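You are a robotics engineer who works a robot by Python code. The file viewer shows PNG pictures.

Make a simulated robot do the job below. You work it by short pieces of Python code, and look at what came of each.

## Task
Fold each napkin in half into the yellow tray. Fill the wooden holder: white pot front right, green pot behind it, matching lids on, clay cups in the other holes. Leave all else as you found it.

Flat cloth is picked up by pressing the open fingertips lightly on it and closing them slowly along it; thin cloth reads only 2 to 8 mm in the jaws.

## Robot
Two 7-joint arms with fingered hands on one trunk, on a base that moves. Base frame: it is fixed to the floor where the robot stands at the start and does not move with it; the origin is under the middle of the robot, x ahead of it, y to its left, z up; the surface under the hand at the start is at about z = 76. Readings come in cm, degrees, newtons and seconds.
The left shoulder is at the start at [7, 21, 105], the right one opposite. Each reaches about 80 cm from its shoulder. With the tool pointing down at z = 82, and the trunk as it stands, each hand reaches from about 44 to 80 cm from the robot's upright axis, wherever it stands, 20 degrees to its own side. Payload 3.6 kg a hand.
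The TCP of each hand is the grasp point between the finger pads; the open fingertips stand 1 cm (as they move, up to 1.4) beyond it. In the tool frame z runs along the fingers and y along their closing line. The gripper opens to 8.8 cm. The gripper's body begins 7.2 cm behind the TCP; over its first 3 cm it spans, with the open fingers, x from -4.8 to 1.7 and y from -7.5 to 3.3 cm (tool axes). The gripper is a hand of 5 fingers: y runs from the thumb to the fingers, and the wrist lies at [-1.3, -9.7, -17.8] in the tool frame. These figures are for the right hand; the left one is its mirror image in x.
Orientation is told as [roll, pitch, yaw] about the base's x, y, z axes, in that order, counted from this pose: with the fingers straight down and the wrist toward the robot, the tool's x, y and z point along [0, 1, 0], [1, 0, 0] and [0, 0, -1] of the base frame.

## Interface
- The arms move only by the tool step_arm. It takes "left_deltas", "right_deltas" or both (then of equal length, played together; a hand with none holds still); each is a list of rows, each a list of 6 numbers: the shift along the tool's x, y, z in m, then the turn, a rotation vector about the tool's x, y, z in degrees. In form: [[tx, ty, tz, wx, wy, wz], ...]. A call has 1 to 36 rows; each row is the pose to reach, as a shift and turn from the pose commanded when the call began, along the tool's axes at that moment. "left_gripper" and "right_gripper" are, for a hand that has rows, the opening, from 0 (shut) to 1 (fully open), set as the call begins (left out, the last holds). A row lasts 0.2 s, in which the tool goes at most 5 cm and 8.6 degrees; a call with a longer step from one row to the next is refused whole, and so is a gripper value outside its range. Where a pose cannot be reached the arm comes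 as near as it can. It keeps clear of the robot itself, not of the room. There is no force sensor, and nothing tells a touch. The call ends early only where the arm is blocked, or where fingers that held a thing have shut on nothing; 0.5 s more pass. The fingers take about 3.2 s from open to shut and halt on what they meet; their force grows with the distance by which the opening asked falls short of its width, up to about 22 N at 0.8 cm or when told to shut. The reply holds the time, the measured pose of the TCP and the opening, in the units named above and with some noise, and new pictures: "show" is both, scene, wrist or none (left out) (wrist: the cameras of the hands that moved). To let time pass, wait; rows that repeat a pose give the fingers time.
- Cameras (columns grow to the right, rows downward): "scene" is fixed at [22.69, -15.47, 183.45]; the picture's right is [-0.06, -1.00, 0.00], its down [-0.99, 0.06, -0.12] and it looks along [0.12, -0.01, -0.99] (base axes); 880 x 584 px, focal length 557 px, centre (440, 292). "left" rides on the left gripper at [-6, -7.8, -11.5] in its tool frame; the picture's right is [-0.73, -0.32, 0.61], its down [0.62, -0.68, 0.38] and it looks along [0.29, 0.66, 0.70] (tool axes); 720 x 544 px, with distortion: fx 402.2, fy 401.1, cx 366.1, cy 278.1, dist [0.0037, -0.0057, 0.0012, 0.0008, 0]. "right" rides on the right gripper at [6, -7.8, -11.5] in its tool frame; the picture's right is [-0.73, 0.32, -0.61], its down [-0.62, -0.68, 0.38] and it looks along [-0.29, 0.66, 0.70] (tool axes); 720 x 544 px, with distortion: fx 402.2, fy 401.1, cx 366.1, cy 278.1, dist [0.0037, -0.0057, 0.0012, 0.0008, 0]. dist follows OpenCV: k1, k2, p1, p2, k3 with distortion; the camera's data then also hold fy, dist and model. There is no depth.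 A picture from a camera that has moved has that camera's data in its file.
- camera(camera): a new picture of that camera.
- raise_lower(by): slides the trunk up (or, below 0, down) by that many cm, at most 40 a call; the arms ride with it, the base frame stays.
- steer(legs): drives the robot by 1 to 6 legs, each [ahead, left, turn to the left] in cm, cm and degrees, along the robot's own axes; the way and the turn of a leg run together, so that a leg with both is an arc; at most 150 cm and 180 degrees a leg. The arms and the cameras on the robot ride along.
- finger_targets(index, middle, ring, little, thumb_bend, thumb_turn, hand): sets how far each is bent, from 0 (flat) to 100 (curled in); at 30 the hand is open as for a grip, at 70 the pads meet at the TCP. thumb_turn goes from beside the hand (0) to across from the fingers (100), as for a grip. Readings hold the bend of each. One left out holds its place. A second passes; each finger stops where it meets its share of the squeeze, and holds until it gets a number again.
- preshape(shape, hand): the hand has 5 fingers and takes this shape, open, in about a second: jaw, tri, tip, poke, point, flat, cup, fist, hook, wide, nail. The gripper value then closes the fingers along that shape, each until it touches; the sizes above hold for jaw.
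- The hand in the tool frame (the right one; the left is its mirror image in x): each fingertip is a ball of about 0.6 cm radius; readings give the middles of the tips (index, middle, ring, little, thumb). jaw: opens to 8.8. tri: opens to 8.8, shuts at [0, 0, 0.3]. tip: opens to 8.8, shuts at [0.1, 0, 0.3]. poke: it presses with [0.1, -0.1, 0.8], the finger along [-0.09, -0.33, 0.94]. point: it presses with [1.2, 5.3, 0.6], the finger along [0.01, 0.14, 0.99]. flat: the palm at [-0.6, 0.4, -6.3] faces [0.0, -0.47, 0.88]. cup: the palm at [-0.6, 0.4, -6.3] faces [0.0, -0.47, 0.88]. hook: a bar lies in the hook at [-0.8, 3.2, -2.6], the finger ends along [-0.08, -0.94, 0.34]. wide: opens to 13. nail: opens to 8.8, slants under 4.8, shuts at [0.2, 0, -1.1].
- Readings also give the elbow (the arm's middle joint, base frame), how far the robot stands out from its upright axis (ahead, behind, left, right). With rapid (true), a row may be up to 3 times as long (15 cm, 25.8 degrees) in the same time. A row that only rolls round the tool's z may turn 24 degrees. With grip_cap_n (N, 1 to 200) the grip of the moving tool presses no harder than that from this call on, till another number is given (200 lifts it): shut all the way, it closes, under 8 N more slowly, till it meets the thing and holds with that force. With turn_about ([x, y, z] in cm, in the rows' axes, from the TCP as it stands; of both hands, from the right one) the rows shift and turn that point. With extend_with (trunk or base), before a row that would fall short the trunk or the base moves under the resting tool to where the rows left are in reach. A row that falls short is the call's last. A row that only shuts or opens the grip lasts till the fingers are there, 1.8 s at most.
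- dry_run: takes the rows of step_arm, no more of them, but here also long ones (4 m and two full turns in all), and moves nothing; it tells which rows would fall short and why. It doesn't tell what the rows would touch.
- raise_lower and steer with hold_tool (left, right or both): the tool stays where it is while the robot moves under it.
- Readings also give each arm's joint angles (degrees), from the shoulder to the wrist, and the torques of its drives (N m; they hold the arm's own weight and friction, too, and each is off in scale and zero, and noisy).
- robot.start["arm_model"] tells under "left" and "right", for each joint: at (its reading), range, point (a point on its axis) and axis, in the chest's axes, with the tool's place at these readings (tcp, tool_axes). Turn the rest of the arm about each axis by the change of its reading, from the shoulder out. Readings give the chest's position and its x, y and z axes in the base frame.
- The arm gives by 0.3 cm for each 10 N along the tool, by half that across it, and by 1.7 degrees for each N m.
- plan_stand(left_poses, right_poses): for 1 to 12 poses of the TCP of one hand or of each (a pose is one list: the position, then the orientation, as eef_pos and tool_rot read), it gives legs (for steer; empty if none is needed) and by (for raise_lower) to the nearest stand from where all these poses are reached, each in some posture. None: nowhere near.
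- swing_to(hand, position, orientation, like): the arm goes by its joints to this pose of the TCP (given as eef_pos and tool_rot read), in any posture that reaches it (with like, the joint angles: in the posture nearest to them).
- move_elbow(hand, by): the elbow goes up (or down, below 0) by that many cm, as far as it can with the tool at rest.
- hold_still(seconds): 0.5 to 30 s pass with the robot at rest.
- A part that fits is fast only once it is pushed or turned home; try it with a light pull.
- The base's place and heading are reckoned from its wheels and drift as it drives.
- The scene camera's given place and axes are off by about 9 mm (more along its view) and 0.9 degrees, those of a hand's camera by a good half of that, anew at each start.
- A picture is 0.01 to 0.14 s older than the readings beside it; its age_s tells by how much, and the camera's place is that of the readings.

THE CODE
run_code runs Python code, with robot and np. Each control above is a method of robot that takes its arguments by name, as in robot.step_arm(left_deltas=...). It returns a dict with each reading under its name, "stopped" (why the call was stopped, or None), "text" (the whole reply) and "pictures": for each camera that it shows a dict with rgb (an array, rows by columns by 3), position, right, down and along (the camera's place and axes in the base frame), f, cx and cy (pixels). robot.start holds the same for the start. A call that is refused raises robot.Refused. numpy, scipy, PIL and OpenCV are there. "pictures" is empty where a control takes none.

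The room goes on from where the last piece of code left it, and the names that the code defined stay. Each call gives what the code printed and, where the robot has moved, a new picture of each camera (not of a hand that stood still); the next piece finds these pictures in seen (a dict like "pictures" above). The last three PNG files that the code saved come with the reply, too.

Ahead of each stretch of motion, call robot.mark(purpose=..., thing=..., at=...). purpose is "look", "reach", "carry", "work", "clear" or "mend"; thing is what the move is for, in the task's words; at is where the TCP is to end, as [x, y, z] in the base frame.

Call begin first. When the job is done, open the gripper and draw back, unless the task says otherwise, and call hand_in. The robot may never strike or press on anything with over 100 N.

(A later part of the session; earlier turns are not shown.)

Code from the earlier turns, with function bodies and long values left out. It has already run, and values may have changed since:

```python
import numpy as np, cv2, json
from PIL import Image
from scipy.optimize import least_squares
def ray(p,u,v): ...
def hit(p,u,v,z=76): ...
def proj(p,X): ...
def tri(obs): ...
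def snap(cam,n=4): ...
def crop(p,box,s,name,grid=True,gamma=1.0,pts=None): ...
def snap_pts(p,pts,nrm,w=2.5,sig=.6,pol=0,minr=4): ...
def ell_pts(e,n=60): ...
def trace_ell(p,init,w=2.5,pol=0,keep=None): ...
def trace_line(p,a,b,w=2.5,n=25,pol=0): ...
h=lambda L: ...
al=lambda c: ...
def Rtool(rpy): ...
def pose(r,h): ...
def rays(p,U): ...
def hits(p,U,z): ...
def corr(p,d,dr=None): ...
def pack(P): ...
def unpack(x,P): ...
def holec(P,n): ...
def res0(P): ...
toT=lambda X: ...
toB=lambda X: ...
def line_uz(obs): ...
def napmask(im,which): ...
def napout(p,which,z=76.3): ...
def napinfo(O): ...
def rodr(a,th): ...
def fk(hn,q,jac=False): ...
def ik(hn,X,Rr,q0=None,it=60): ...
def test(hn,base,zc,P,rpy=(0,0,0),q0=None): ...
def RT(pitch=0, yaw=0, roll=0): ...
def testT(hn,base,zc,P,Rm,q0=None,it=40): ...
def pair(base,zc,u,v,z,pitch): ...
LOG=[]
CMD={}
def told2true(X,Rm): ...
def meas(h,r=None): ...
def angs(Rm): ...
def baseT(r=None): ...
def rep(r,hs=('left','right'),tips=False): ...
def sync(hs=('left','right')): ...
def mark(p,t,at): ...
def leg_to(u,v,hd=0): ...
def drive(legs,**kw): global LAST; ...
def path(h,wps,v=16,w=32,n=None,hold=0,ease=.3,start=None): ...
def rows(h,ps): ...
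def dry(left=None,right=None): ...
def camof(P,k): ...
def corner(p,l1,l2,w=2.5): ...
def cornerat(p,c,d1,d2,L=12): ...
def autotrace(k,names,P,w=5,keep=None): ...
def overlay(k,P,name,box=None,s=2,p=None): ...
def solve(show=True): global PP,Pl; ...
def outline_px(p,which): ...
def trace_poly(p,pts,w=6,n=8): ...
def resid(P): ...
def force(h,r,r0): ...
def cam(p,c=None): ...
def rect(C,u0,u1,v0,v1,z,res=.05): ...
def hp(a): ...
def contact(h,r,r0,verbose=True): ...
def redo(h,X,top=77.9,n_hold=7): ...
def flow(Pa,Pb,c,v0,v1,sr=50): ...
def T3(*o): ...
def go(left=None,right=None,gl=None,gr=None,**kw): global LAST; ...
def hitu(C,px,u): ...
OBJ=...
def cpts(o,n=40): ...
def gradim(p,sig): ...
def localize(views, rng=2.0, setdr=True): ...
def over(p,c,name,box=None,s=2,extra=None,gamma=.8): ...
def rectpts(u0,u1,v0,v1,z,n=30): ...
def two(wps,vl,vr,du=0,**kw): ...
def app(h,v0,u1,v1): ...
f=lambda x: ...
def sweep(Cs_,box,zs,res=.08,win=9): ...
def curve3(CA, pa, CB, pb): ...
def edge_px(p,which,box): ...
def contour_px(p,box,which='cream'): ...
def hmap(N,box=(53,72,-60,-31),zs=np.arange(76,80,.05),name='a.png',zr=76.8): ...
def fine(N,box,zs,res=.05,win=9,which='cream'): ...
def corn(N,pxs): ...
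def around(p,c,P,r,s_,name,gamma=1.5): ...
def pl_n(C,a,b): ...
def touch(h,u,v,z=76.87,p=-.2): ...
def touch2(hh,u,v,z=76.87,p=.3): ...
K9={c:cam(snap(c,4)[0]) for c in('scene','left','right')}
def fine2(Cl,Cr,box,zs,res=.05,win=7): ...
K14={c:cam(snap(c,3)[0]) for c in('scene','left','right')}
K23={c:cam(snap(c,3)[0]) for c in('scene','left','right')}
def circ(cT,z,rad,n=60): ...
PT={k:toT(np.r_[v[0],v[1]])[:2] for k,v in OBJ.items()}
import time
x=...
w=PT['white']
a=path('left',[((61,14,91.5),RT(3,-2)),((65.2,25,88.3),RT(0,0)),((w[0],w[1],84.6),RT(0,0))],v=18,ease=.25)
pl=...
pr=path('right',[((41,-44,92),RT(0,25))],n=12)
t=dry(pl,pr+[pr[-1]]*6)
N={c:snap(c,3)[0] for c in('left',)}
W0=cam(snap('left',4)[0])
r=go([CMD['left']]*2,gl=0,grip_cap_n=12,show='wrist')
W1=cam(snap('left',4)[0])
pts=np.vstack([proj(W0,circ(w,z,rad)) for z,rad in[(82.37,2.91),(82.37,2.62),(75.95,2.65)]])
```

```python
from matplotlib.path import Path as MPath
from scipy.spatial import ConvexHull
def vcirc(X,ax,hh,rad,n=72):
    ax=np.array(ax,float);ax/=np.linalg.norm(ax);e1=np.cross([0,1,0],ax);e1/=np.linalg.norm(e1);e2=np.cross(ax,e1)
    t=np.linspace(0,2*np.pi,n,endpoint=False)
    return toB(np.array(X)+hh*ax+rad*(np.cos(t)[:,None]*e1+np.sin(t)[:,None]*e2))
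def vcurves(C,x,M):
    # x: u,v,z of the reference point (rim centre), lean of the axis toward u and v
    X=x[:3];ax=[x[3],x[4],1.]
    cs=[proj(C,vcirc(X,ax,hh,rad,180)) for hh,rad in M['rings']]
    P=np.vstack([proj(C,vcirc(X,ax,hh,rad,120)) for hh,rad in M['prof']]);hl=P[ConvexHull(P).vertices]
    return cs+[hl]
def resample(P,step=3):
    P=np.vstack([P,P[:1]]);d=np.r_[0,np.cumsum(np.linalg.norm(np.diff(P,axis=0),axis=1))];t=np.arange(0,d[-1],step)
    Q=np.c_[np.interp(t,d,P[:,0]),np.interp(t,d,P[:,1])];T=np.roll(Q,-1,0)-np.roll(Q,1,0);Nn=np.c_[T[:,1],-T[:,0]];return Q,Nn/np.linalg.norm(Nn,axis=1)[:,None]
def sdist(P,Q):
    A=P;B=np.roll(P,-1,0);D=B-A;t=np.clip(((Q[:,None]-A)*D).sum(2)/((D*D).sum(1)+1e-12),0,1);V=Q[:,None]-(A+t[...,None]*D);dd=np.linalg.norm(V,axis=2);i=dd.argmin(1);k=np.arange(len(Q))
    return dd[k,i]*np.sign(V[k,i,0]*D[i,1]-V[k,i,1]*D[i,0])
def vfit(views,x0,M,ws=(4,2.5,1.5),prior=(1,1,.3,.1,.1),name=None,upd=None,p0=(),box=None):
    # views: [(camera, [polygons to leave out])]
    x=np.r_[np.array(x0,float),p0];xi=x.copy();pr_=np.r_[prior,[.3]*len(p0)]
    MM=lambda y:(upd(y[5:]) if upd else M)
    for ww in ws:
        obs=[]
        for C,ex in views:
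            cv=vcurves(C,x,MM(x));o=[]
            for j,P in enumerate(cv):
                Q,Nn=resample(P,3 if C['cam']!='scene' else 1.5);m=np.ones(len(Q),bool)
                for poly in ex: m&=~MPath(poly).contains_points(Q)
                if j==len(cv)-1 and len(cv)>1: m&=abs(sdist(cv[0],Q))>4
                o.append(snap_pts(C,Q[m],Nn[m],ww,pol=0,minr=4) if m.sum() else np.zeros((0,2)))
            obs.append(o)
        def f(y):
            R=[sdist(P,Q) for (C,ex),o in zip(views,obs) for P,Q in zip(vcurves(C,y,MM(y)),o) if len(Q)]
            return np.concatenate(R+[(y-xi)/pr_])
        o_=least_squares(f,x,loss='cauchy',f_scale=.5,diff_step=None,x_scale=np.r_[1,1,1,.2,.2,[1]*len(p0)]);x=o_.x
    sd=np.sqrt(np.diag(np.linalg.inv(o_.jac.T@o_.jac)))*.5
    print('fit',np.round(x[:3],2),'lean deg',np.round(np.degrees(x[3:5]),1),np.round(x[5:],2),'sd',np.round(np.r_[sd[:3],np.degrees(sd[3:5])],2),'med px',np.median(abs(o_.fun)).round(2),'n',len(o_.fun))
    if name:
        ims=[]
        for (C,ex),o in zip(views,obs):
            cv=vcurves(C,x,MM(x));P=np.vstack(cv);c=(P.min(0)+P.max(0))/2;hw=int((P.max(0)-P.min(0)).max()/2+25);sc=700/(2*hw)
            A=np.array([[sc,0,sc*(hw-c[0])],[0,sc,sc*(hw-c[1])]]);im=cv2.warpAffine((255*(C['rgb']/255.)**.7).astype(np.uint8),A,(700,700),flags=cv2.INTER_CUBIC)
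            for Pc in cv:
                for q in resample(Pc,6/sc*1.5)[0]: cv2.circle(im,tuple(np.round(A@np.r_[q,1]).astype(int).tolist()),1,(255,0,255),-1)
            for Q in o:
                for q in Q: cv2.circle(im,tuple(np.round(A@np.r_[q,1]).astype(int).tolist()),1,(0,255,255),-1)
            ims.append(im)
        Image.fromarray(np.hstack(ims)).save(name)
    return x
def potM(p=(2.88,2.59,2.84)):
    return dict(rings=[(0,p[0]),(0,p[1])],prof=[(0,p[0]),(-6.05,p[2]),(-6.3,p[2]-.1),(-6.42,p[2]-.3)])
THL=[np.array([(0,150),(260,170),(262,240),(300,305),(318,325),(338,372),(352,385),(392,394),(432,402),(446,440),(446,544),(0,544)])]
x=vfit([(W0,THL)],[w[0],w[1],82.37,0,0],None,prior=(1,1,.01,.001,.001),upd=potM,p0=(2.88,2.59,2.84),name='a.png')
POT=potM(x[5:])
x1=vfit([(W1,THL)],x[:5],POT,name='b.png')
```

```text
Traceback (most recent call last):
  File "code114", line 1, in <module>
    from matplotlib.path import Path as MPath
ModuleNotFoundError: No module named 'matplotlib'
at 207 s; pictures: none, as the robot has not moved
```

```python
from scipy.spatial import ConvexHull
def inpoly(poly,Q):
    c=np.array(poly,np.float32);return np.array([cv2.pointPolygonTest(c,(float(a),float(b)),False)>=0 for a,b in Q])
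def vcirc(X,ax,hh,rad,n=72):
    ax=np.array(ax,float);ax/=np.linalg.norm(ax);e1=np.cross([0,1,0],ax);e1/=np.linalg.norm(e1);e2=np.cross(ax,e1)
    t=np.linspace(0,2*np.pi,n,endpoint=False)
    return toB(np.array(X)+hh*ax+rad*(np.cos(t)[:,None]*e1+np.sin(t)[:,None]*e2))
def vcurves(C,x,M):
    X=x[:3];ax=[x[3],x[4],1.]
    cs=[proj(C,vcirc(X,ax,hh,rad,120)) for hh,rad in M['rings']]
    P=np.vstack([proj(C,vcirc(X,ax,hh,rad,120)) for hh,rad in M['prof']]);hl=P[ConvexHull(P).vertices]
    return cs+[hl]
def resample(P,step=3):
    P=np.vstack([P,P[:1]]);d=np.r_[0,np.cumsum(np.linalg.norm(np.diff(P,axis=0),axis=1))];t=np.arange(0,d[-1],step)
    Q=np.c_[np.interp(t,d,P[:,0]),np.interp(t,d,P[:,1])];T=np.roll(Q,-1,0)-np.roll(Q,1,0);Nn=np.c_[T[:,1],-T[:,0]];return Q,Nn/np.linalg.norm(Nn,axis=1)[:,None]
def sdist(P,Q):
    A=P;B_=np.roll(P,-1,0);D=B_-A;t=np.clip(((Q[:,None]-A)*D).sum(2)/((D*D).sum(1)+1e-12),0,1);V=Q[:,None]-(A+t[...,None]*D);dd=np.linalg.norm(V,axis=2);i=dd.argmin(1);k=np.arange(len(Q))
    return dd[k,i]*np.sign(V[k,i,0]*D[i,1]-V[k,i,1]*D[i,0])
def vfit(views,x0,M,ws=(3,2,1.5),prior=(1,1,.3,.1,.1),name=None,upd=None,p0=()):
    x=np.r_[np.array(x0,float),p0];xi=x.copy();pr_=np.r_[prior,[.3]*len(p0)]
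    MM=lambda y:(upd(y[5:]) if upd else M)
    for ww in ws:
        obs=[]
        for C,ex in views:
            cv=vcurves(C,x,MM(x));o=[]
            for j,P in enumerate(cv):
                Q,Nn=resample(P,3 if C['cam']!='scene' else 1.5);m=np.ones(len(Q),bool)
                for poly in ex: m&=~inpoly(poly,Q)
                if j==len(cv)-1 and len(cv)>1: m&=abs(sdist(cv[0],Q))>4
                o.append(snap_pts(C,Q[m],Nn[m],ww,pol=0,minr=4) if m.sum() else np.zeros((0,2)))
            obs.append(o)
        def f(dy):
            y=xi+dy
            R=[sdist(P,Q) for (C,ex),o in zip(views,obs) for P,Q in zip(vcurves(C,y,MM(y)),o) if len(Q)]
            return np.concatenate(R+[dy/pr_])
        def jac(dy):
            f0=f(dy);return np.array([(f(dy+1e-4*e)-f0)/1e-4 for e in np.eye(len(dy))]).T
        o_=least_squares(f,x-xi,jac=jac,loss='cauchy',f_scale=.5,max_nfev=25);x=xi+o_.x
    sd=np.sqrt(np.diag(np.linalg.inv(o_.jac.T@o_.jac)))*.5
    print('fit',np.round(x[:3],2),'lean deg',np.round(np.degrees(x[3:5]),1),np.round(x[5:],2),'sd',np.round(np.r_[sd[:3],np.degrees(sd[3:5])],2),'med px',np.median(abs(o_.fun)).round(2),'n',len(o_.fun))
    if name:
        ims=[]
        for (C,ex),o in zip(views,obs):
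            cv=vcurves(C,x,MM(x));P=np.vstack(cv);c=(P.min(0)+P.max(0))/2;hw=int((P.max(0)-P.min(0)).max()/2+25);sc=700/(2*hw)
            A=np.array([[sc,0,sc*(hw-c[0])],[0,sc,sc*(hw-c[1])]]);im=cv2.warpAffine((255*(C['rgb']/255.)**.7).astype(np.uint8),A,(700,700),flags=cv2.INTER_CUBIC)
            for Pc in cv:
                for q in resample(Pc,9/sc)[0]: cv2.circle(im,tuple(np.round(A@np.r_[q,1]).astype(int).tolist()),1,(255,0,255),-1)
            for Q in o:
                for q in Q: cv2.circle(im,tuple(np.round(A@np.r_[q,1]).astype(int).tolist()),1,(0,255,255),-1)
            ims.append(im)
        Image.fromarray(np.hstack(ims)).save(name)
    return x
def potM(p=(2.88,2.59,2.84)):
    return dict(rings=[(0,p[0]),(0,p[1])],prof=[(0,p[0]),(-6.05,p[2]),(-6.3,p[2]-.1),(-6.42,p[2]-.3)])
THL=[np.array([(0,150),(260,170),(262,240),(300,305),(318,325),(338,372),(352,385),(392,394),(432,402),(446,440),(446,544),(0,544)])]
t0=time.time()
x=vfit([(W0,THL)],[w[0],w[1],82.37,0,0],None,prior=(1,1,.01,.001,.001),upd=potM,p0=(2.88,2.59,2.84),name='a.png')
POT=potM(x[5:])
x1=vfit([(W1,THL)],x[:5],POT,name='b.png');print(time.time()-t0)
```

```text
fit [66.73 26.21 82.37] lean deg [0. 0.] [2.89 2.59 2.9 ] sd [0.   0.01 0.01 0.05 0.03] med px 0.1 n 237
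fit [66.69 26.24 82.38] lean deg [ 0.1 -0.1] [] sd [0.01 0.   0.01 0.06 0.05] med px 0.1 n 229
2.632220506668091
at 207 s; pictures: a.png, b.png
```

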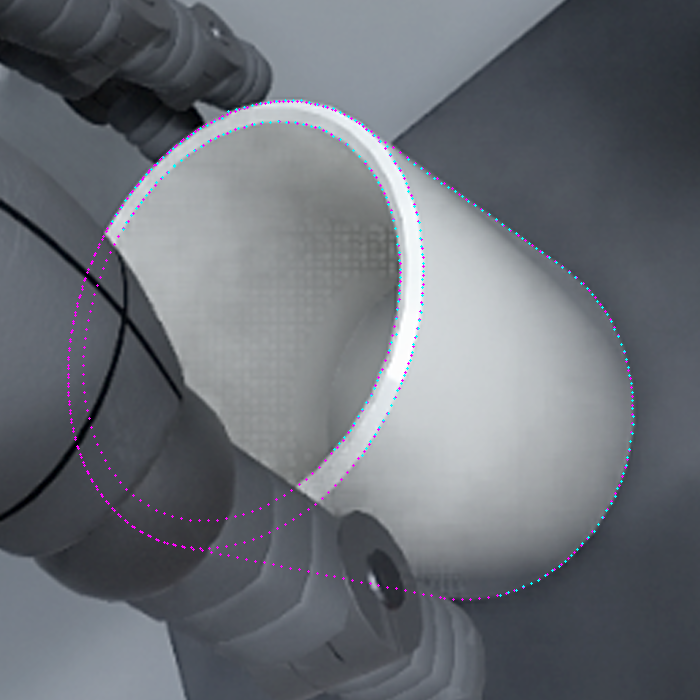

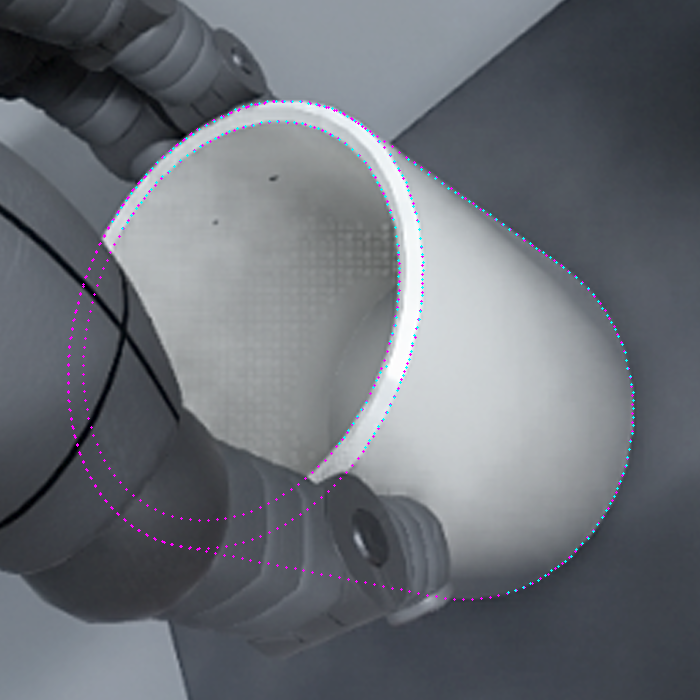

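```python
def inhand(x,hh,m=None):
    X,Rm=m or meas(hh);ax=np.array([x[3],x[4],1.]);ax/=np.linalg.norm(ax);return Rm.T@(x[:3]-X),Rm.T@ax
def predict(ih,hh,m=None):
    X,Rm=m or meas(hh);a=Rm@ih[1];return np.r_[X+Rm@ih[0],a[0]/a[2],a[1]/a[2]]
IH=inhand(x1,'left');print(IH)
hF=PT['hF3']
Rp=RT(0,-30);off=Rp@IH[0]
pl=path('left',[((66.6,26.18,85),RT(0,0)),((65.0,25.5,89.0),RT(0,0)),((62.5,18,90.4),RT(0,-4)),((56,0,90),RT(0,-17)),((hF[0]+.6,hF[1]+3,88.2),RT(0,-29)),((hF[0]-off[0],hF[1]-off[1],86.5),Rp)],n=26,ease=.3)
t=dry(pl,None);print(t[:300]);print([np.round(p,1).tolist() for p,q in pl])
if t.startswith('every'):
    mark('carry','white pot',(hF[0],hF[1],82.3))
    r=go(pl,show='both');rep(r,hs=('left',),tips=True)
    A1={c:cam(snap(c,4)[0]) for c in('left','right')}
    x=vfit([(A1['left'],THL)],predict(IH,'left'),POT,name='a.png');print('hole',hF,'pred',predict(IH,'left'))
    over(A1['left'],'left','b.png',box=(200,150,720,544),s=2) if False else None
    pts=np.vstack([proj(A1['left'],cpts(OBJ[n],60)) for n in('hF3','hB3','hB2','hF2')]);crop(A1['left'],(200,150,720,544),2,'b.png',pts=pts,gamma=.8)
```

```text
(array([ 0.07, -0.07, -1.14]), array([-0.,  0., -1.]))
every row is in reach
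left fingertips at the last pose, as now bent (base frame): [[45.7, -35.9, 86.2], [46.6, -34.9, 86.2], [44.9, -31.5, 91.8], [45.5, -30.8, 92.3], [41.4, -31.3, 86.2]]
[[66.7, 26.2, 81.4], [66.7, 26.2, 82.1], [66.7, 26.2, 83.2], [66.6, 26.2, 84.7], [66.2, 26.1, 86.8], [65.1, 25.6, 88.9], [64.2, 24.0, 89.7], [63.2, 20.5, 90.3], [62.2, 17.1, 90.4], [61.0, 13.9, 90.4], [59.9, 10.8, 90.3], [58.7, 7.7, 90.2], [57.5, 4.5, 90.2], [56.4, 1.3, 90.0], [55.4, -1.9, 89.9], [54.4, -5.1, 89.8], [53.5, -8.4, 89.6], [52.6, -11.7, 89.4], [51.8, -14.8, 89.1], [51.1, -17.4, 88.8], [50.6, -19.6, 88.5], [50.2, -21.4, 88.2], [50.0, -22.7, 87.6], [49.8, -23.6, 87.0], [49.7, -24.1, 86.6], [49.7, -24.3, 86.5]]
t 212.8 stopped None base [-8.28 -9.11 -5.99] chest z 105.18
  left [ 49.74 -24.36  86.5 ] p/y/r [ -0.1  -29.89   0.2 ] w 5.02 q [103.0, 6.0, -110.0, 80.0, 74.0, -52.0, 60.0] tq [16.55, 1.27, 6.06, -1.81, -0.45, 0.32, 0.09]
     off cmd [ 0.03 -0.08  0.  ]
     tips [[-0.73, 2.8, 0.31], [0.73, 2.85, 0.33], [2.16, -0.34, -5.49], [3.18, -0.46, -5.92], [0.11, -3.41, 0.27]] [49.0, 49.0, 100.0, 100.0, 46.0, 100.0]
  !! ["left joints allow a turn about the tool's z of: [80.0, -60.0]"]
fit [ 49.78 -24.27  87.65] lean deg [-0.2 -1. ] [] sd [0.01 0.   0.01 0.05 0.06] med px 0.1 n 224
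hole [ 49.68 -24.19] pred [ 49.71 -24.27  87.64   0.    -0.01]
at 213 s; pictures: scene, left, a.png, b.png
```

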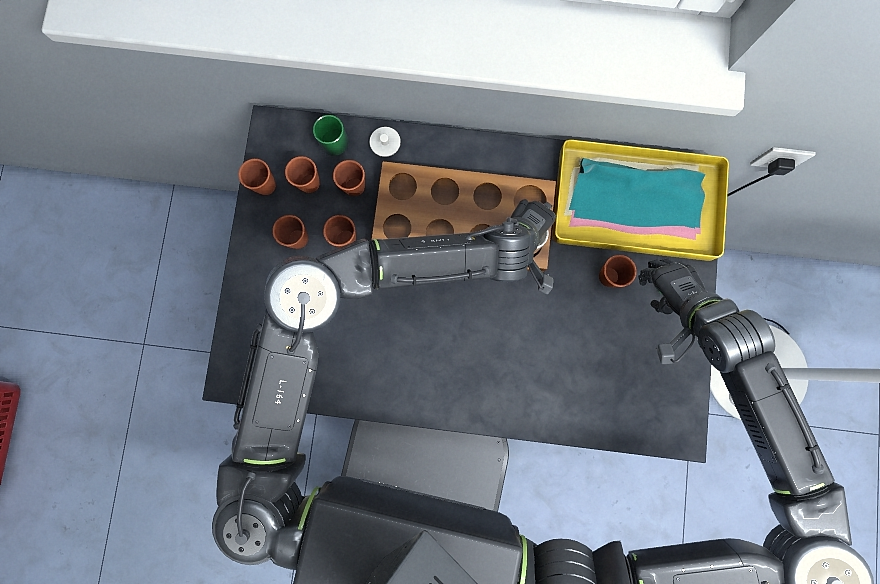

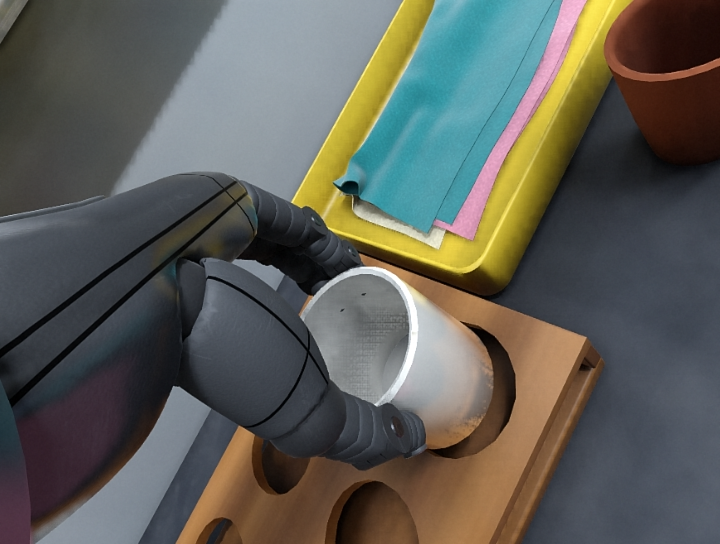

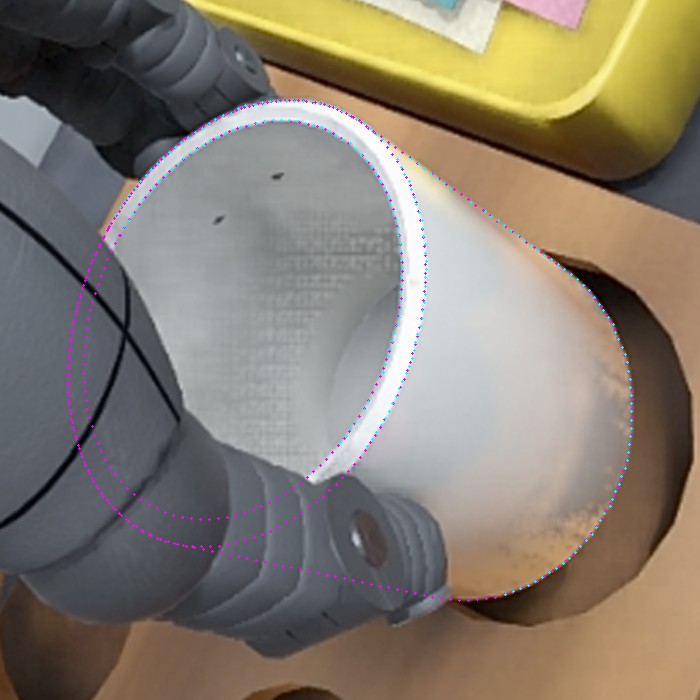

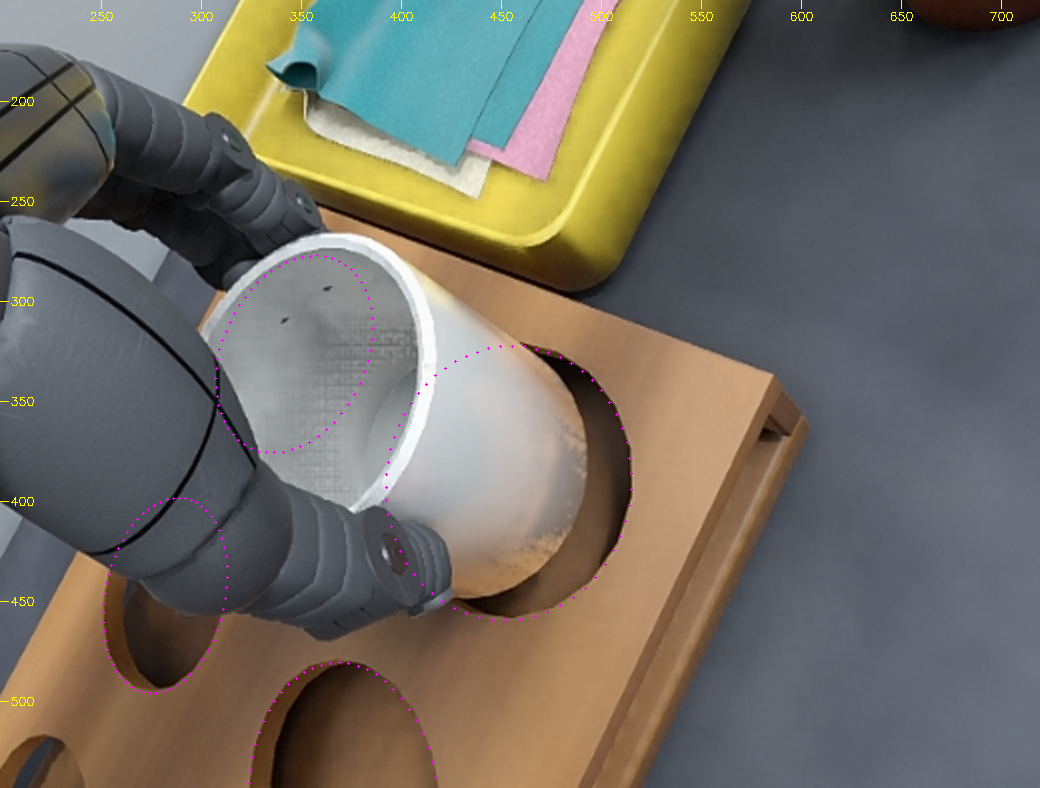

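```python
def insert(hh,x,tgt,zrim,hgt,n=7,corr=(0,0)):
    # shift so that the vessel's axis, taken at the level that ends in the top plate, meets the hole's centre
    X,Rm=meas(hh);d=np.r_[np.array(tgt)+corr-(x[:2]-x[3:5]*hgt*.7),zrim-x[2]];P=X+d;Rc=CMD[hh][1]
    return path(hh,[((P[0],P[1],CMD[hh][0][2]-.6),Rc),(P,Rc)],n=n)
pl=insert('left',x,hF,83.37,6.42);print(pl[-1][0])
r=go(pl,show='wrist');rep(r,hs=('left',),tips=True)
A2={c:cam(snap(c,4)[0]) for c in('left','right')}
IH=inhand(x,'left',meas('left',LOG[-2]))
x2=vfit([(A2['left'],THL)],predict(IH,'left'),POT,name='a.png');print('pred',predict(IH,'left'))
```

```text
[ 49.62 -24.36  82.22]
t 214.5 stopped None base [-8.28 -9.11 -5.99] chest z 105.23
  left [ 49.55 -24.52  82.39] p/y/r [  0.1  -29.89   0.2 ] w 4.88 q [100.0, 4.0, -113.0, 79.0, 69.0, -49.0, 64.0] tq [14.55, 0.59, 4.71, -1.13, -0.17, 0.17, 0.07]
     off cmd [-0.06 -0.16  0.17]
     tips [[-0.66, 2.88, 0.22], [0.73, 2.85, 0.33], [2.16, -0.38, -5.47], [3.18, -0.46, -5.92], [-0.07, -3.42, 0.23]] [49.0, 49.0, 100.0, 100.0, 47.0, 99.0]
  !! ["left joints allow a turn about the tool's z of: [80.0, -70.0]"]
fit [ 49.58 -24.42  83.61] lean deg [ 0.2 -0.3] [] sd [0.06 0.01 0.07 0.33 0.17] med px 0.11 n 176
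pred [ 49.59 -24.42  83.54  -0.01  -0.02]
at 214 s; pictures: scene, left, a.png
```

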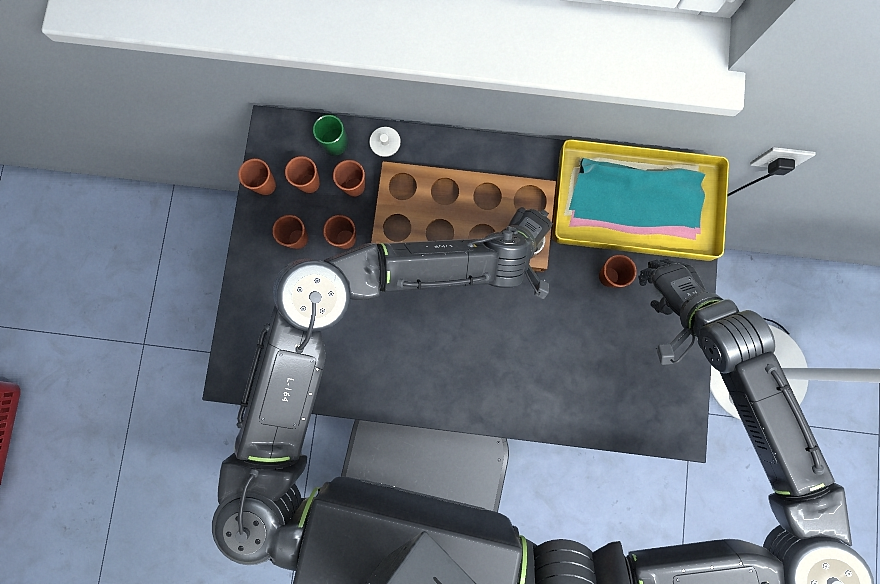

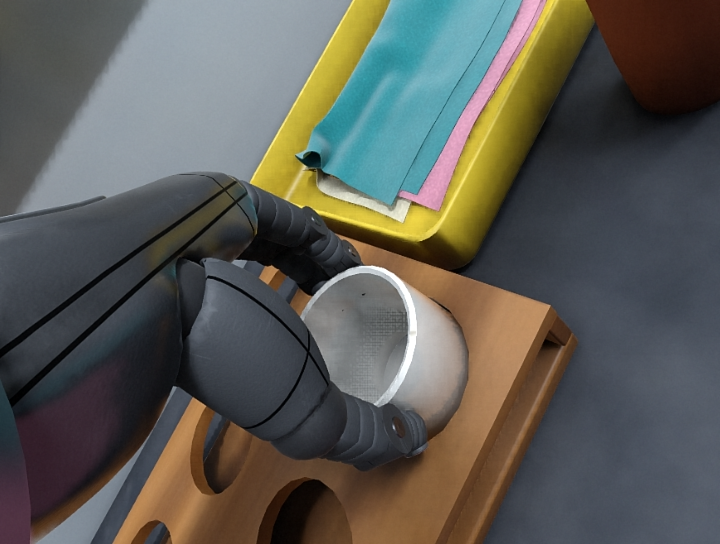

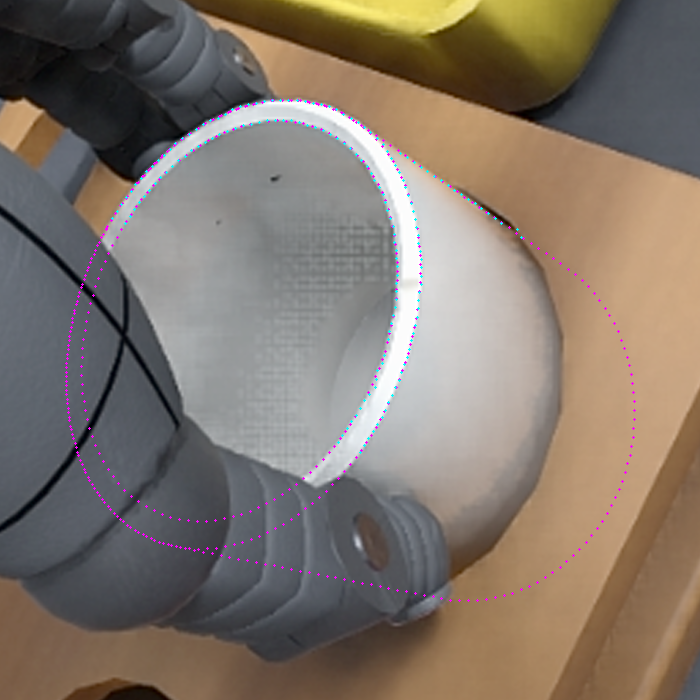

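```python
X0=CMD['left'][0]+[0,0,.15];R0_=CMD['left'][1];g=PT['green']
pl=[(X0,R0_)]*3+path('left',[((X0[0],X0[1],85.6),R0_),((52,-18,88.6),RT(0,-25)),((59,2,89),RT(0,-10)),((65.3,14.3,87.8),RT(0,0)),((g[0],g[1],84.8),RT(0,0)),((g[0],g[1],81.2),RT(0,0))],n=25,ease=.25,start=(X0,R0_))
t=dry(pl,None);print(t[:200]);print([np.round(p,1).tolist() for p,q in pl])
if t.startswith('every'):
    mark('reach','green pot',(g[0],g[1],81.2))
    r=go(pl,gl=.88,show='both');rep(r,hs=('left',),tips=True)
    A3={c:cam(snap(c,4)[0]) for c in('left','right','scene')}
    x=vfit([(A3['left'],THL)],[g[0],g[1],82.37,0,0],POT,name='a.png')
```

```text
every row is in reach
left fingertips at the last pose, as now bent (base frame): [[70.5, 1.6, 81.0], [70.8, 3.0, 81.0], [67.8, 5.1, 86.8], [67.9, 6.0, 87.2], [64.5, 3.5, 81.0]]
[[49.6, -24.4, 82.4], [49.6, -24.4, 82.4], [49.6, -24.4, 82.4], [49.6, -24.4, 82.7], [49.6, -24.4, 83.5], [49.6, -24.4, 84.7], [49.6, -24.3, 85.9], [50.1, -23.2, 87.0], [51.0, -20.6, 88.1], [52.1, -17.7, 88.6], [53.0, -15.1, 88.7], [53.9, -12.5, 88.8], [54.8, -9.8, 88.9], [55.7, -7.0, 88.9], [56.6, -4.3, 89.0], [57.6, -1.6, 89.0], [58.6, 1.0, 89.0], [59.7, 3.6, 89.0], [61.0, 6.4, 88.9], [62.4, 9.2, 88.7], [63.7, 11.7, 88.4], [65.0, 13.8, 88.0], [66.0, 15.2, 86.8], [66.5, 15.8, 84.8], [66.5, 15.8, 83.3], [66.5, 15.8, 82.1], [66.5, 15.8, 81.4], [66.5, 15.8, 81.2]]
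t 220.4 stopped None base [-8.28 -9.11 -5.99] chest z 105.25
  left [66.57 15.78 81.26] p/y/r [ 0.1  -0.09  0.3 ] w 7.7 q [94.0, 37.0, -114.0, 55.0, 86.0, -41.0, 31.0] tq [16.99, -0.37, 4.8, -1.38, -0.2, 0.44, 0.08]
     off cmd [ 0.09 -0.02  0.06]
     tips [[-0.8, 4.53, 0.28], [0.69, 4.37, 0.29], [2.12, -0.65, -4.61], [2.99, -0.68, -5.2], [0.0, -4.54, 0.17]] [34.0, 35.0, 95.0, 96.0, 36.0, 98.0]
  !! ["left joints allow a turn about the tool's z of: [40.0, -60.0]"]
fit [66.5  15.83 82.36] lean deg [ 0.1 -0.1] [] sd [0.01 0.   0.01 0.06 0.06] med px 0.1 n 188
at 220 s; pictures: scene, left, a.png
```

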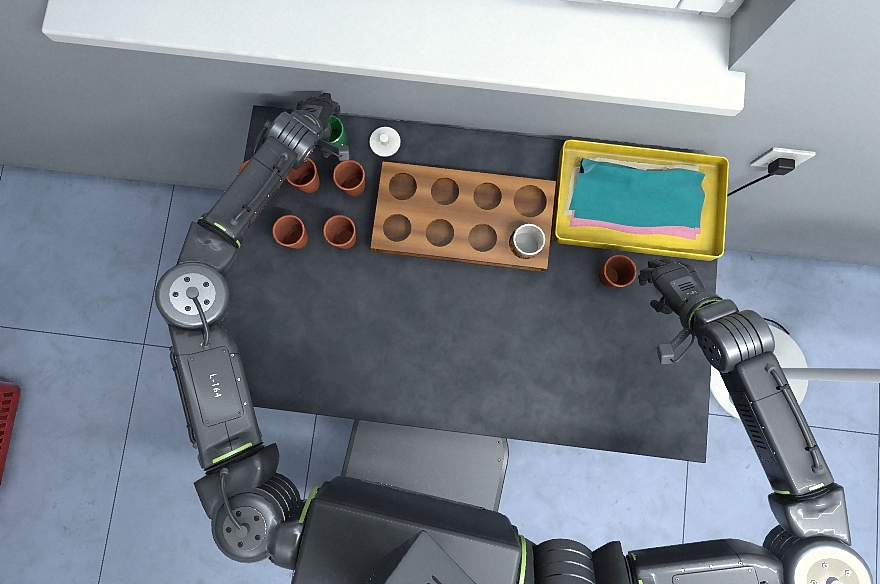

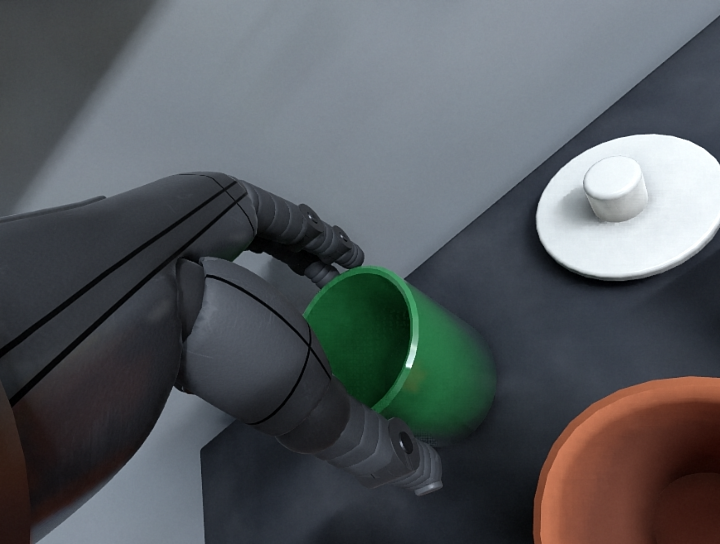

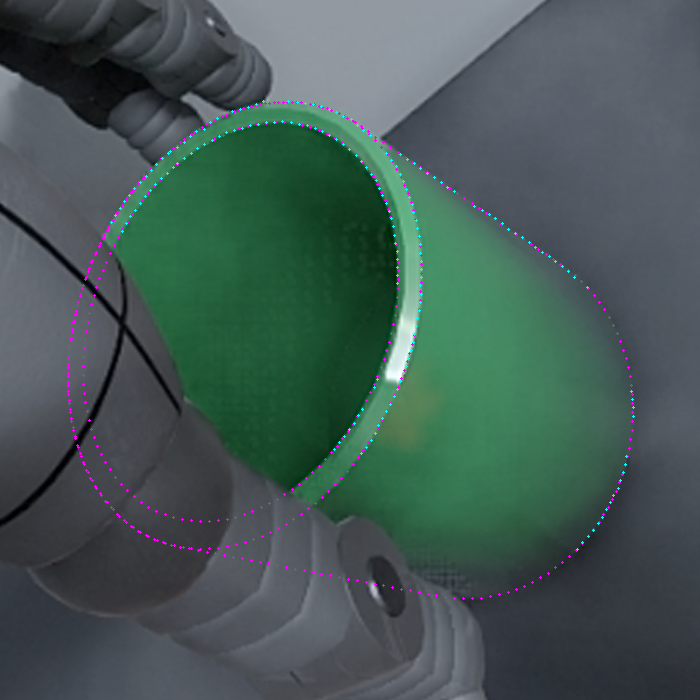

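```python
r=go([CMD['left']]*2,gl=0,grip_cap_n=12);rep(r,hs=('left',),tips=True)
A4=cam(snap('left',3)[0]);x=vfit([(A4,THL)],x[:5],POT);IH=inhand(x,'left');print(IH)
hB=PT['hB3'];Rp=RT(0,-40);off=Rp@IH[0]
pl=path('left',[((66.4,15.7,84.6),RT(0,0)),((65.6,12.5,87.6),RT(0,-3)),((64,0,88),RT(0,-15)),((hB[0]+.8,hB[1]+3.5,87.6),RT(0,-38)),((hB[0]-off[0],hB[1]-off[1],86.5),Rp)],n=22,ease=.3)
t=dry(pl,None);print(t[:300])
if t.startswith('every') and 4.3<r['left_grip_width']<6:
    mark('carry','green pot',(hB[0],hB[1],82.4))
    r=go(pl,show='both');rep(r,hs=('left',),tips=True)
    A5={c:cam(snap(c,4)[0]) for c in('left','right')}
    x=vfit([(A5['left'],THL)],predict(IH,'left'),POT,name='a.png');print('hole',hB,'pred',predict(IH,'left'))
    pts=np.vstack([proj(A5['left'],cpts(OBJ[n],60)) for n in('hF3','hB3','hB2','hF2')]);crop(A5['left'],(200,150,720,544),2,'b.png',pts=pts,gamma=.8)
```

```text
t 222.9 stopped None base [-8.28 -9.11 -5.99] chest z 105.25
  left [66.51 15.72 81.26] p/y/r [ 0.1  -0.09  0.3 ] w 5.02 q [94.0, 37.0, -114.0, 55.0, 86.0, -41.0, 32.0] tq [17.73, 0.27, 4.88, -1.46, -0.22, 0.38, 0.04]
     off cmd [ 0.02 -0.09  0.06]
     tips [[-0.71, 2.91, 0.26], [0.7, 3.0, 0.4], [2.09, -0.66, -5.25], [3.12, -0.58, -5.66], [-0.02, -3.36, 0.24]] [49.0, 48.0, 100.0, 100.0, 46.0, 100.0]
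  !! ["left joints allow a turn about the tool's z of: [40.0, -60.0]"]
fit [66.53 15.87 82.37] lean deg [-0.   0.1] [] sd [0.01 0.   0.01 0.06 0.06] med px 0.1 n 184
(array([ 0.16,  0.02, -1.11]), array([ 0.01,  0.  , -1.  ]))
every row is in reach
left fingertips at the last pose, as now bent (base frame): [[53.2, -37.7, 86.2], [54.3, -36.8, 86.2], [53.1, -33.2, 91.8], [53.9, -32.5, 92.2], [49.7, -32.3, 86.2]]
t 228.3 stopped None base [-8.28 -9.11 -5.99] chest z 105.15
  left [ 57.77 -24.45  86.42] p/y/r [  0.1  -39.89   0.1 ] w 5.02 q [96.0, -0.0, -104.0, 50.0, 92.0, -47.0, 20.0] tq [19.35, 1.56, 5.3, -0.87, -0.08, 0.42, 0.01]
     off cmd [ 0.01 -0.19 -0.08]
     tips [[-0.71, 2.91, 0.26], [0.7, 3.0, 0.4], [2.13, -0.34, -5.52], [3.17, -0.52, -5.91], [0.04, -3.32, 0.26]] [49.0, 48.0, 100.0, 100.0, 46.0, 100.0]
  !! ["left joints allow a turn about the tool's z of: [30.0, -60.0]"]
fit [ 57.96 -24.35  87.55] lean deg [-0.1  0.1] [] sd [0.01 0.   0.01 0.05 0.06] med px 0.1 n 200
hole [ 57.87 -24.16] pred [ 57.88 -24.34  87.53   0.     0.  ]
at 228 s; pictures: scene, left, a.png, b.png
```

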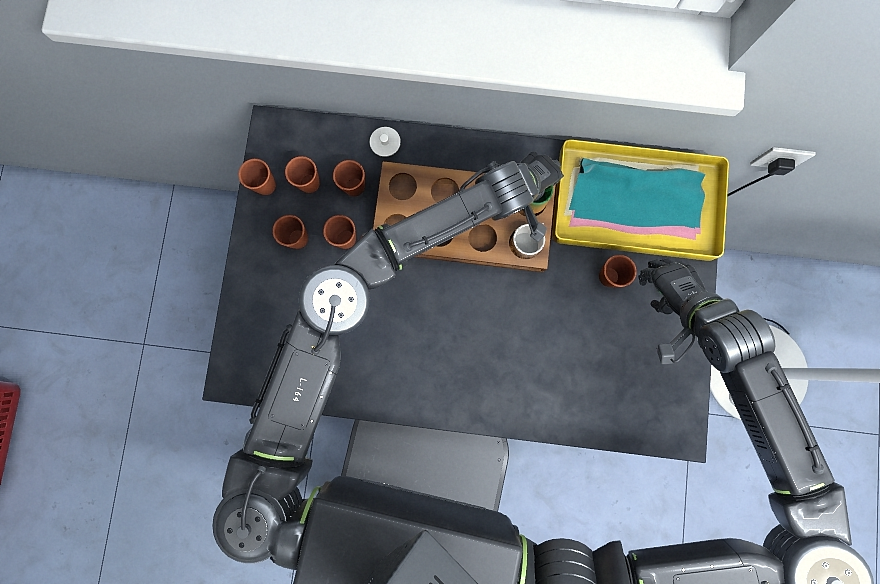

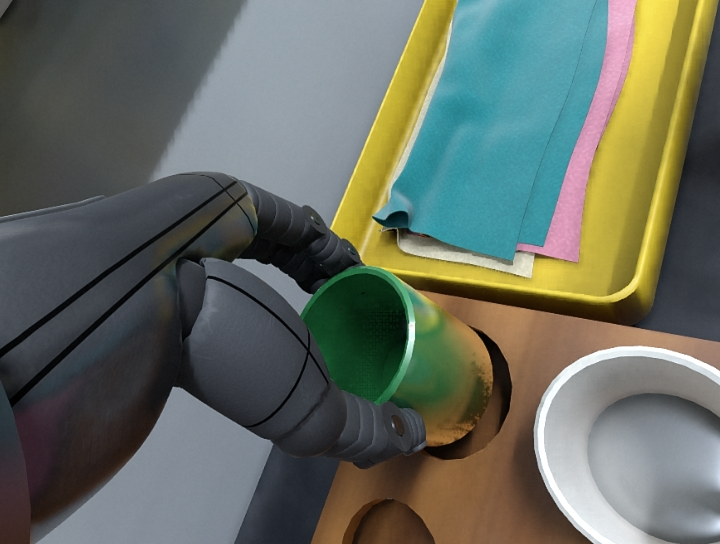

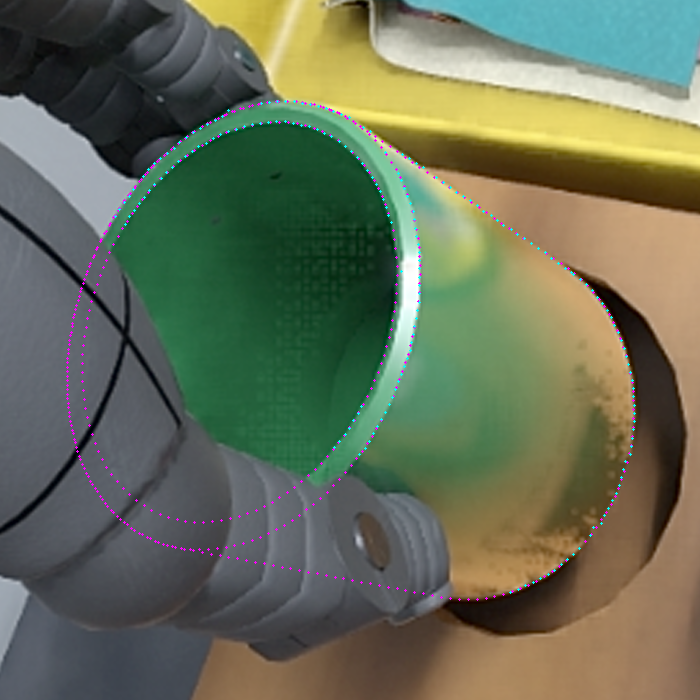

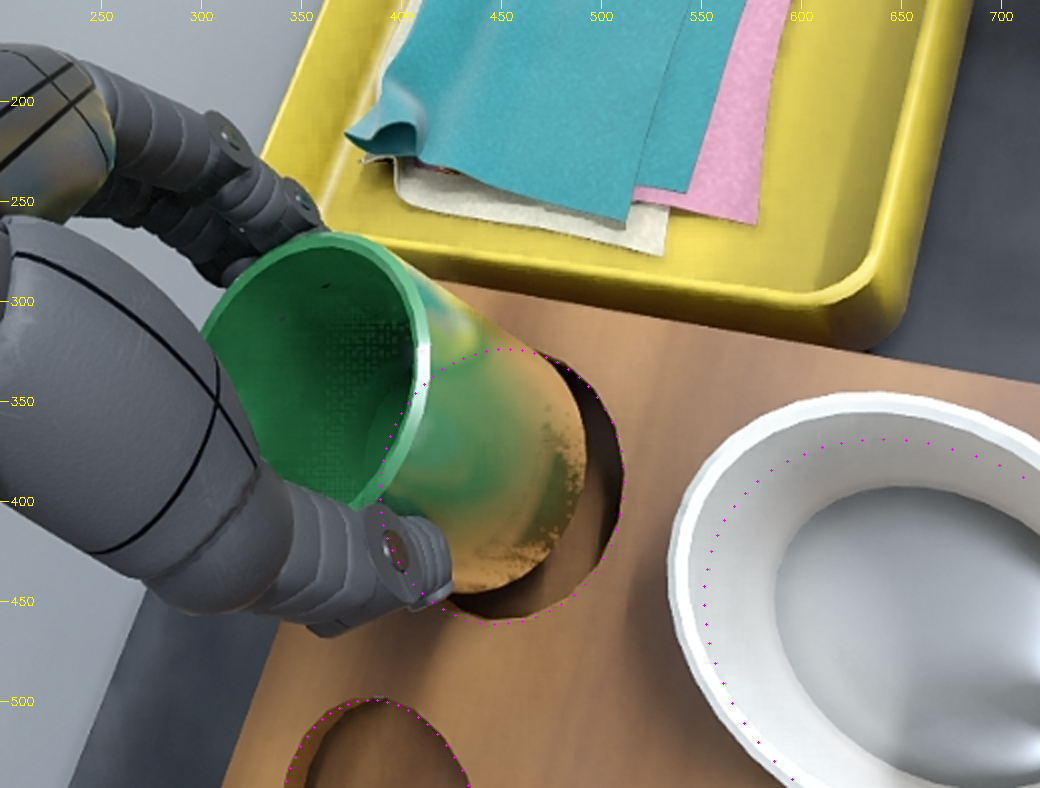

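```python
def insert(hh,x,tgt,zrim,hgt,n=7,corr=(0,0)):
    X,Rm=meas(hh);d=np.r_[np.array(tgt)+corr-(x[:2]-x[3:5]*hgt*.7),zrim-x[2]];Rc=CMD[hh][1]
    P=np.r_[CMD[hh][0][:2],X[2]]+d
    return path(hh,[((P[0],P[1],CMD[hh][0][2]-.6),Rc),(P,Rc)],n=n)
IH=inhand(x,'left')
xw=vfit([(A5['left'],[])],[49.58,-24.42,83.6,0,0],dict(rings=POT['rings'],prof=POT['prof'][:1]),prior=(1,1,.3,.01,.01),ws=(5,3,1.5))
pl=insert('left',x,hB,83.52,6.42,corr=(.05,-.04));print(pl[-1][0])
r=go(pl,show='wrist');rep(r,hs=('left',),tips=True)
A6={c:cam(snap(c,4)[0]) for c in('left','right')}
RIM=dict(rings=POT['rings'],prof=POT['prof'][:1])
xg=vfit([(A6['left'],THL)],predict(IH,'left'),RIM,prior=(1,1,.3,.02,.02),name='a.png');print('pred',predict(IH,'left'))
```

```text
fit [ 49.62 -24.43  83.6 ] lean deg [-0.1 -0. ] [] sd [0.01 0.   0.01 0.37 0.26] med px 0.1 n 244
[ 57.71 -24.09  82.39]
t 230.0 stopped None base [-8.28 -9.11 -5.99] chest z 105.15
  left [ 57.74 -24.19  82.45] p/y/r [  0.1  -39.89   0.1 ] w 5.0 q [92.0, -0.0, -106.0, 50.0, 89.0, -44.0, 21.0] tq [17.81, 0.95, 4.26, -0.42, -0.1, 0.35, 0.07]
     off cmd [ 0.03 -0.1   0.06]
     tips [[-0.71, 2.91, 0.26], [0.7, 3.0, 0.4], [2.13, -0.34, -5.52], [3.17, -0.52, -5.91], [-0.16, -3.31, 0.25]] [49.0, 48.0, 100.0, 100.0, 46.0, 99.0]
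  !! ["left joints allow a turn about the tool's z of: [30.0, -60.0]"]
fit [ 57.88 -24.12  83.59] lean deg [ 0.  -0.1] [] sd [0.05 0.02 0.07 0.29 0.29] med px 0.11 n 136
pred [ 57.93 -24.09  83.58  -0.     0.  ]
at 230 s; pictures: scene, left, a.png
```

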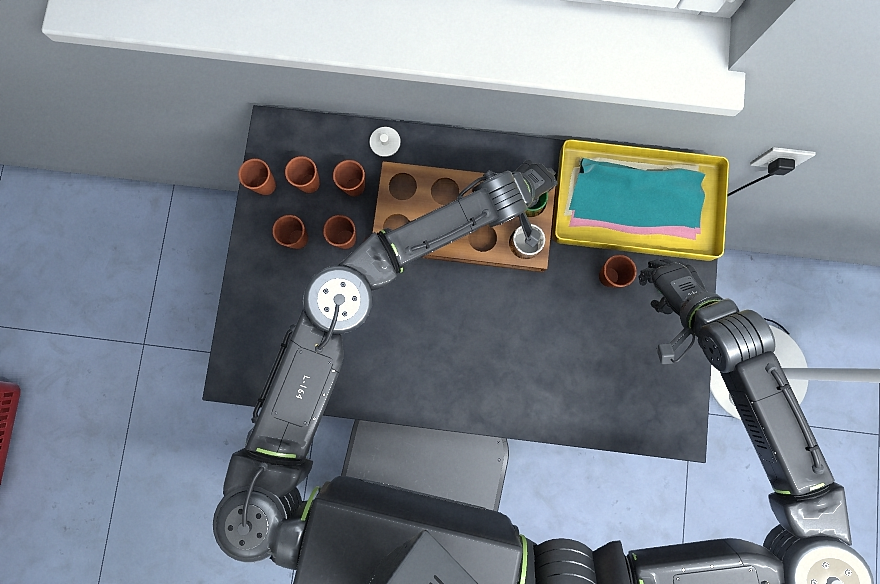

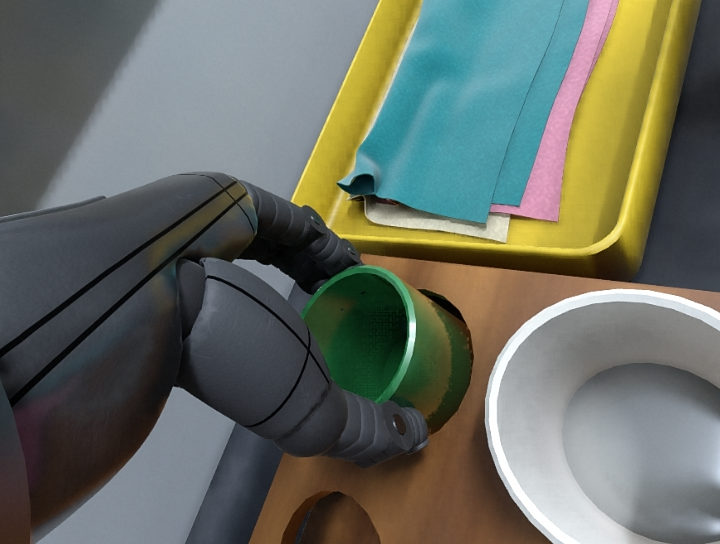

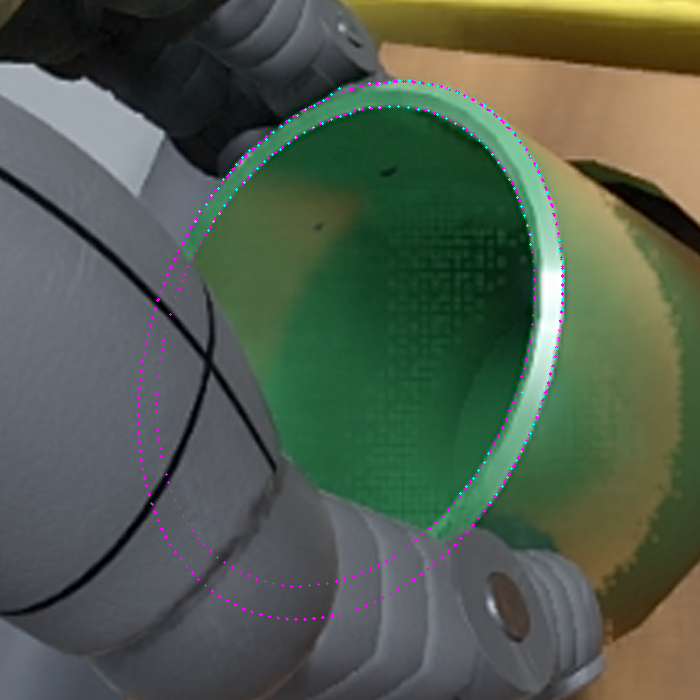

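```python
def lidM(p=(3.08,.9,1.75,.4)):
    # reference: centre of the disc's top; the knob's and disc's outlines
    R_,rk,hk,th=p
    return dict(parts=[[(-.08,R_),(0,R_-.1),(-th+.05,R_),(-th,R_-.05)],[(0,rk),(hk-.15,rk),(hk,rk-.15)]],rings=[],prof=None)
_vc=vcurves
def vcurves(C,x,M):
    if M.get('parts') is None: return _vc(C,x,M)
    out=[]
    for part in M['parts']:
        P=np.vstack([proj(C,vcirc(x[:3],[x[3],x[4],1.],hh,rad,120)) for hh,rad in part]);out.append(P[ConvexHull(P).vertices])
    return out
wl=PT['wlid'];gl_=PT['glid']
x=vfit([(A3['left'],[]),(W0 if False else A3['left'],[])][:1],[wl[0],wl[1],77.15,0,0],None,prior=(1,1,.05,.002,.002),upd=lidM,p0=(3.08,.9,1.75,.4),name='a.png',ws=(4,2.5,1.5))
THR=[np.array([(320,378),(420,378),(420,300),(720,300),(720,544),(420,470),(380,455),(330,436)])]
x_=vfit([(K9['right'],[]),(K23['right'],[]),(A3['right'],THR),(K14['right'],[])],[gl_[0],gl_[1],77.15,0,0],None,prior=(1,1,.2,.002,.002),upd=lidM,p0=(3.08,.9,1.75,.4),name='b.png',ws=(4,2.5,1.5))
```

```text
fit [67.54  5.57 77.15] lean deg [0.  0.1] [3.08 0.9  1.74 0.51] sd [0.02 0.01 0.02 0.06 0.13] med px 0.11 n 217
fit [ 46.35 -53.11  77.15] lean deg [ 0. -0.] [3.08 0.89 1.81 0.12] sd [0.   0.   0.01 0.05 0.06] med px 0.11 n 440
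at 230 s; pictures: a.png
```

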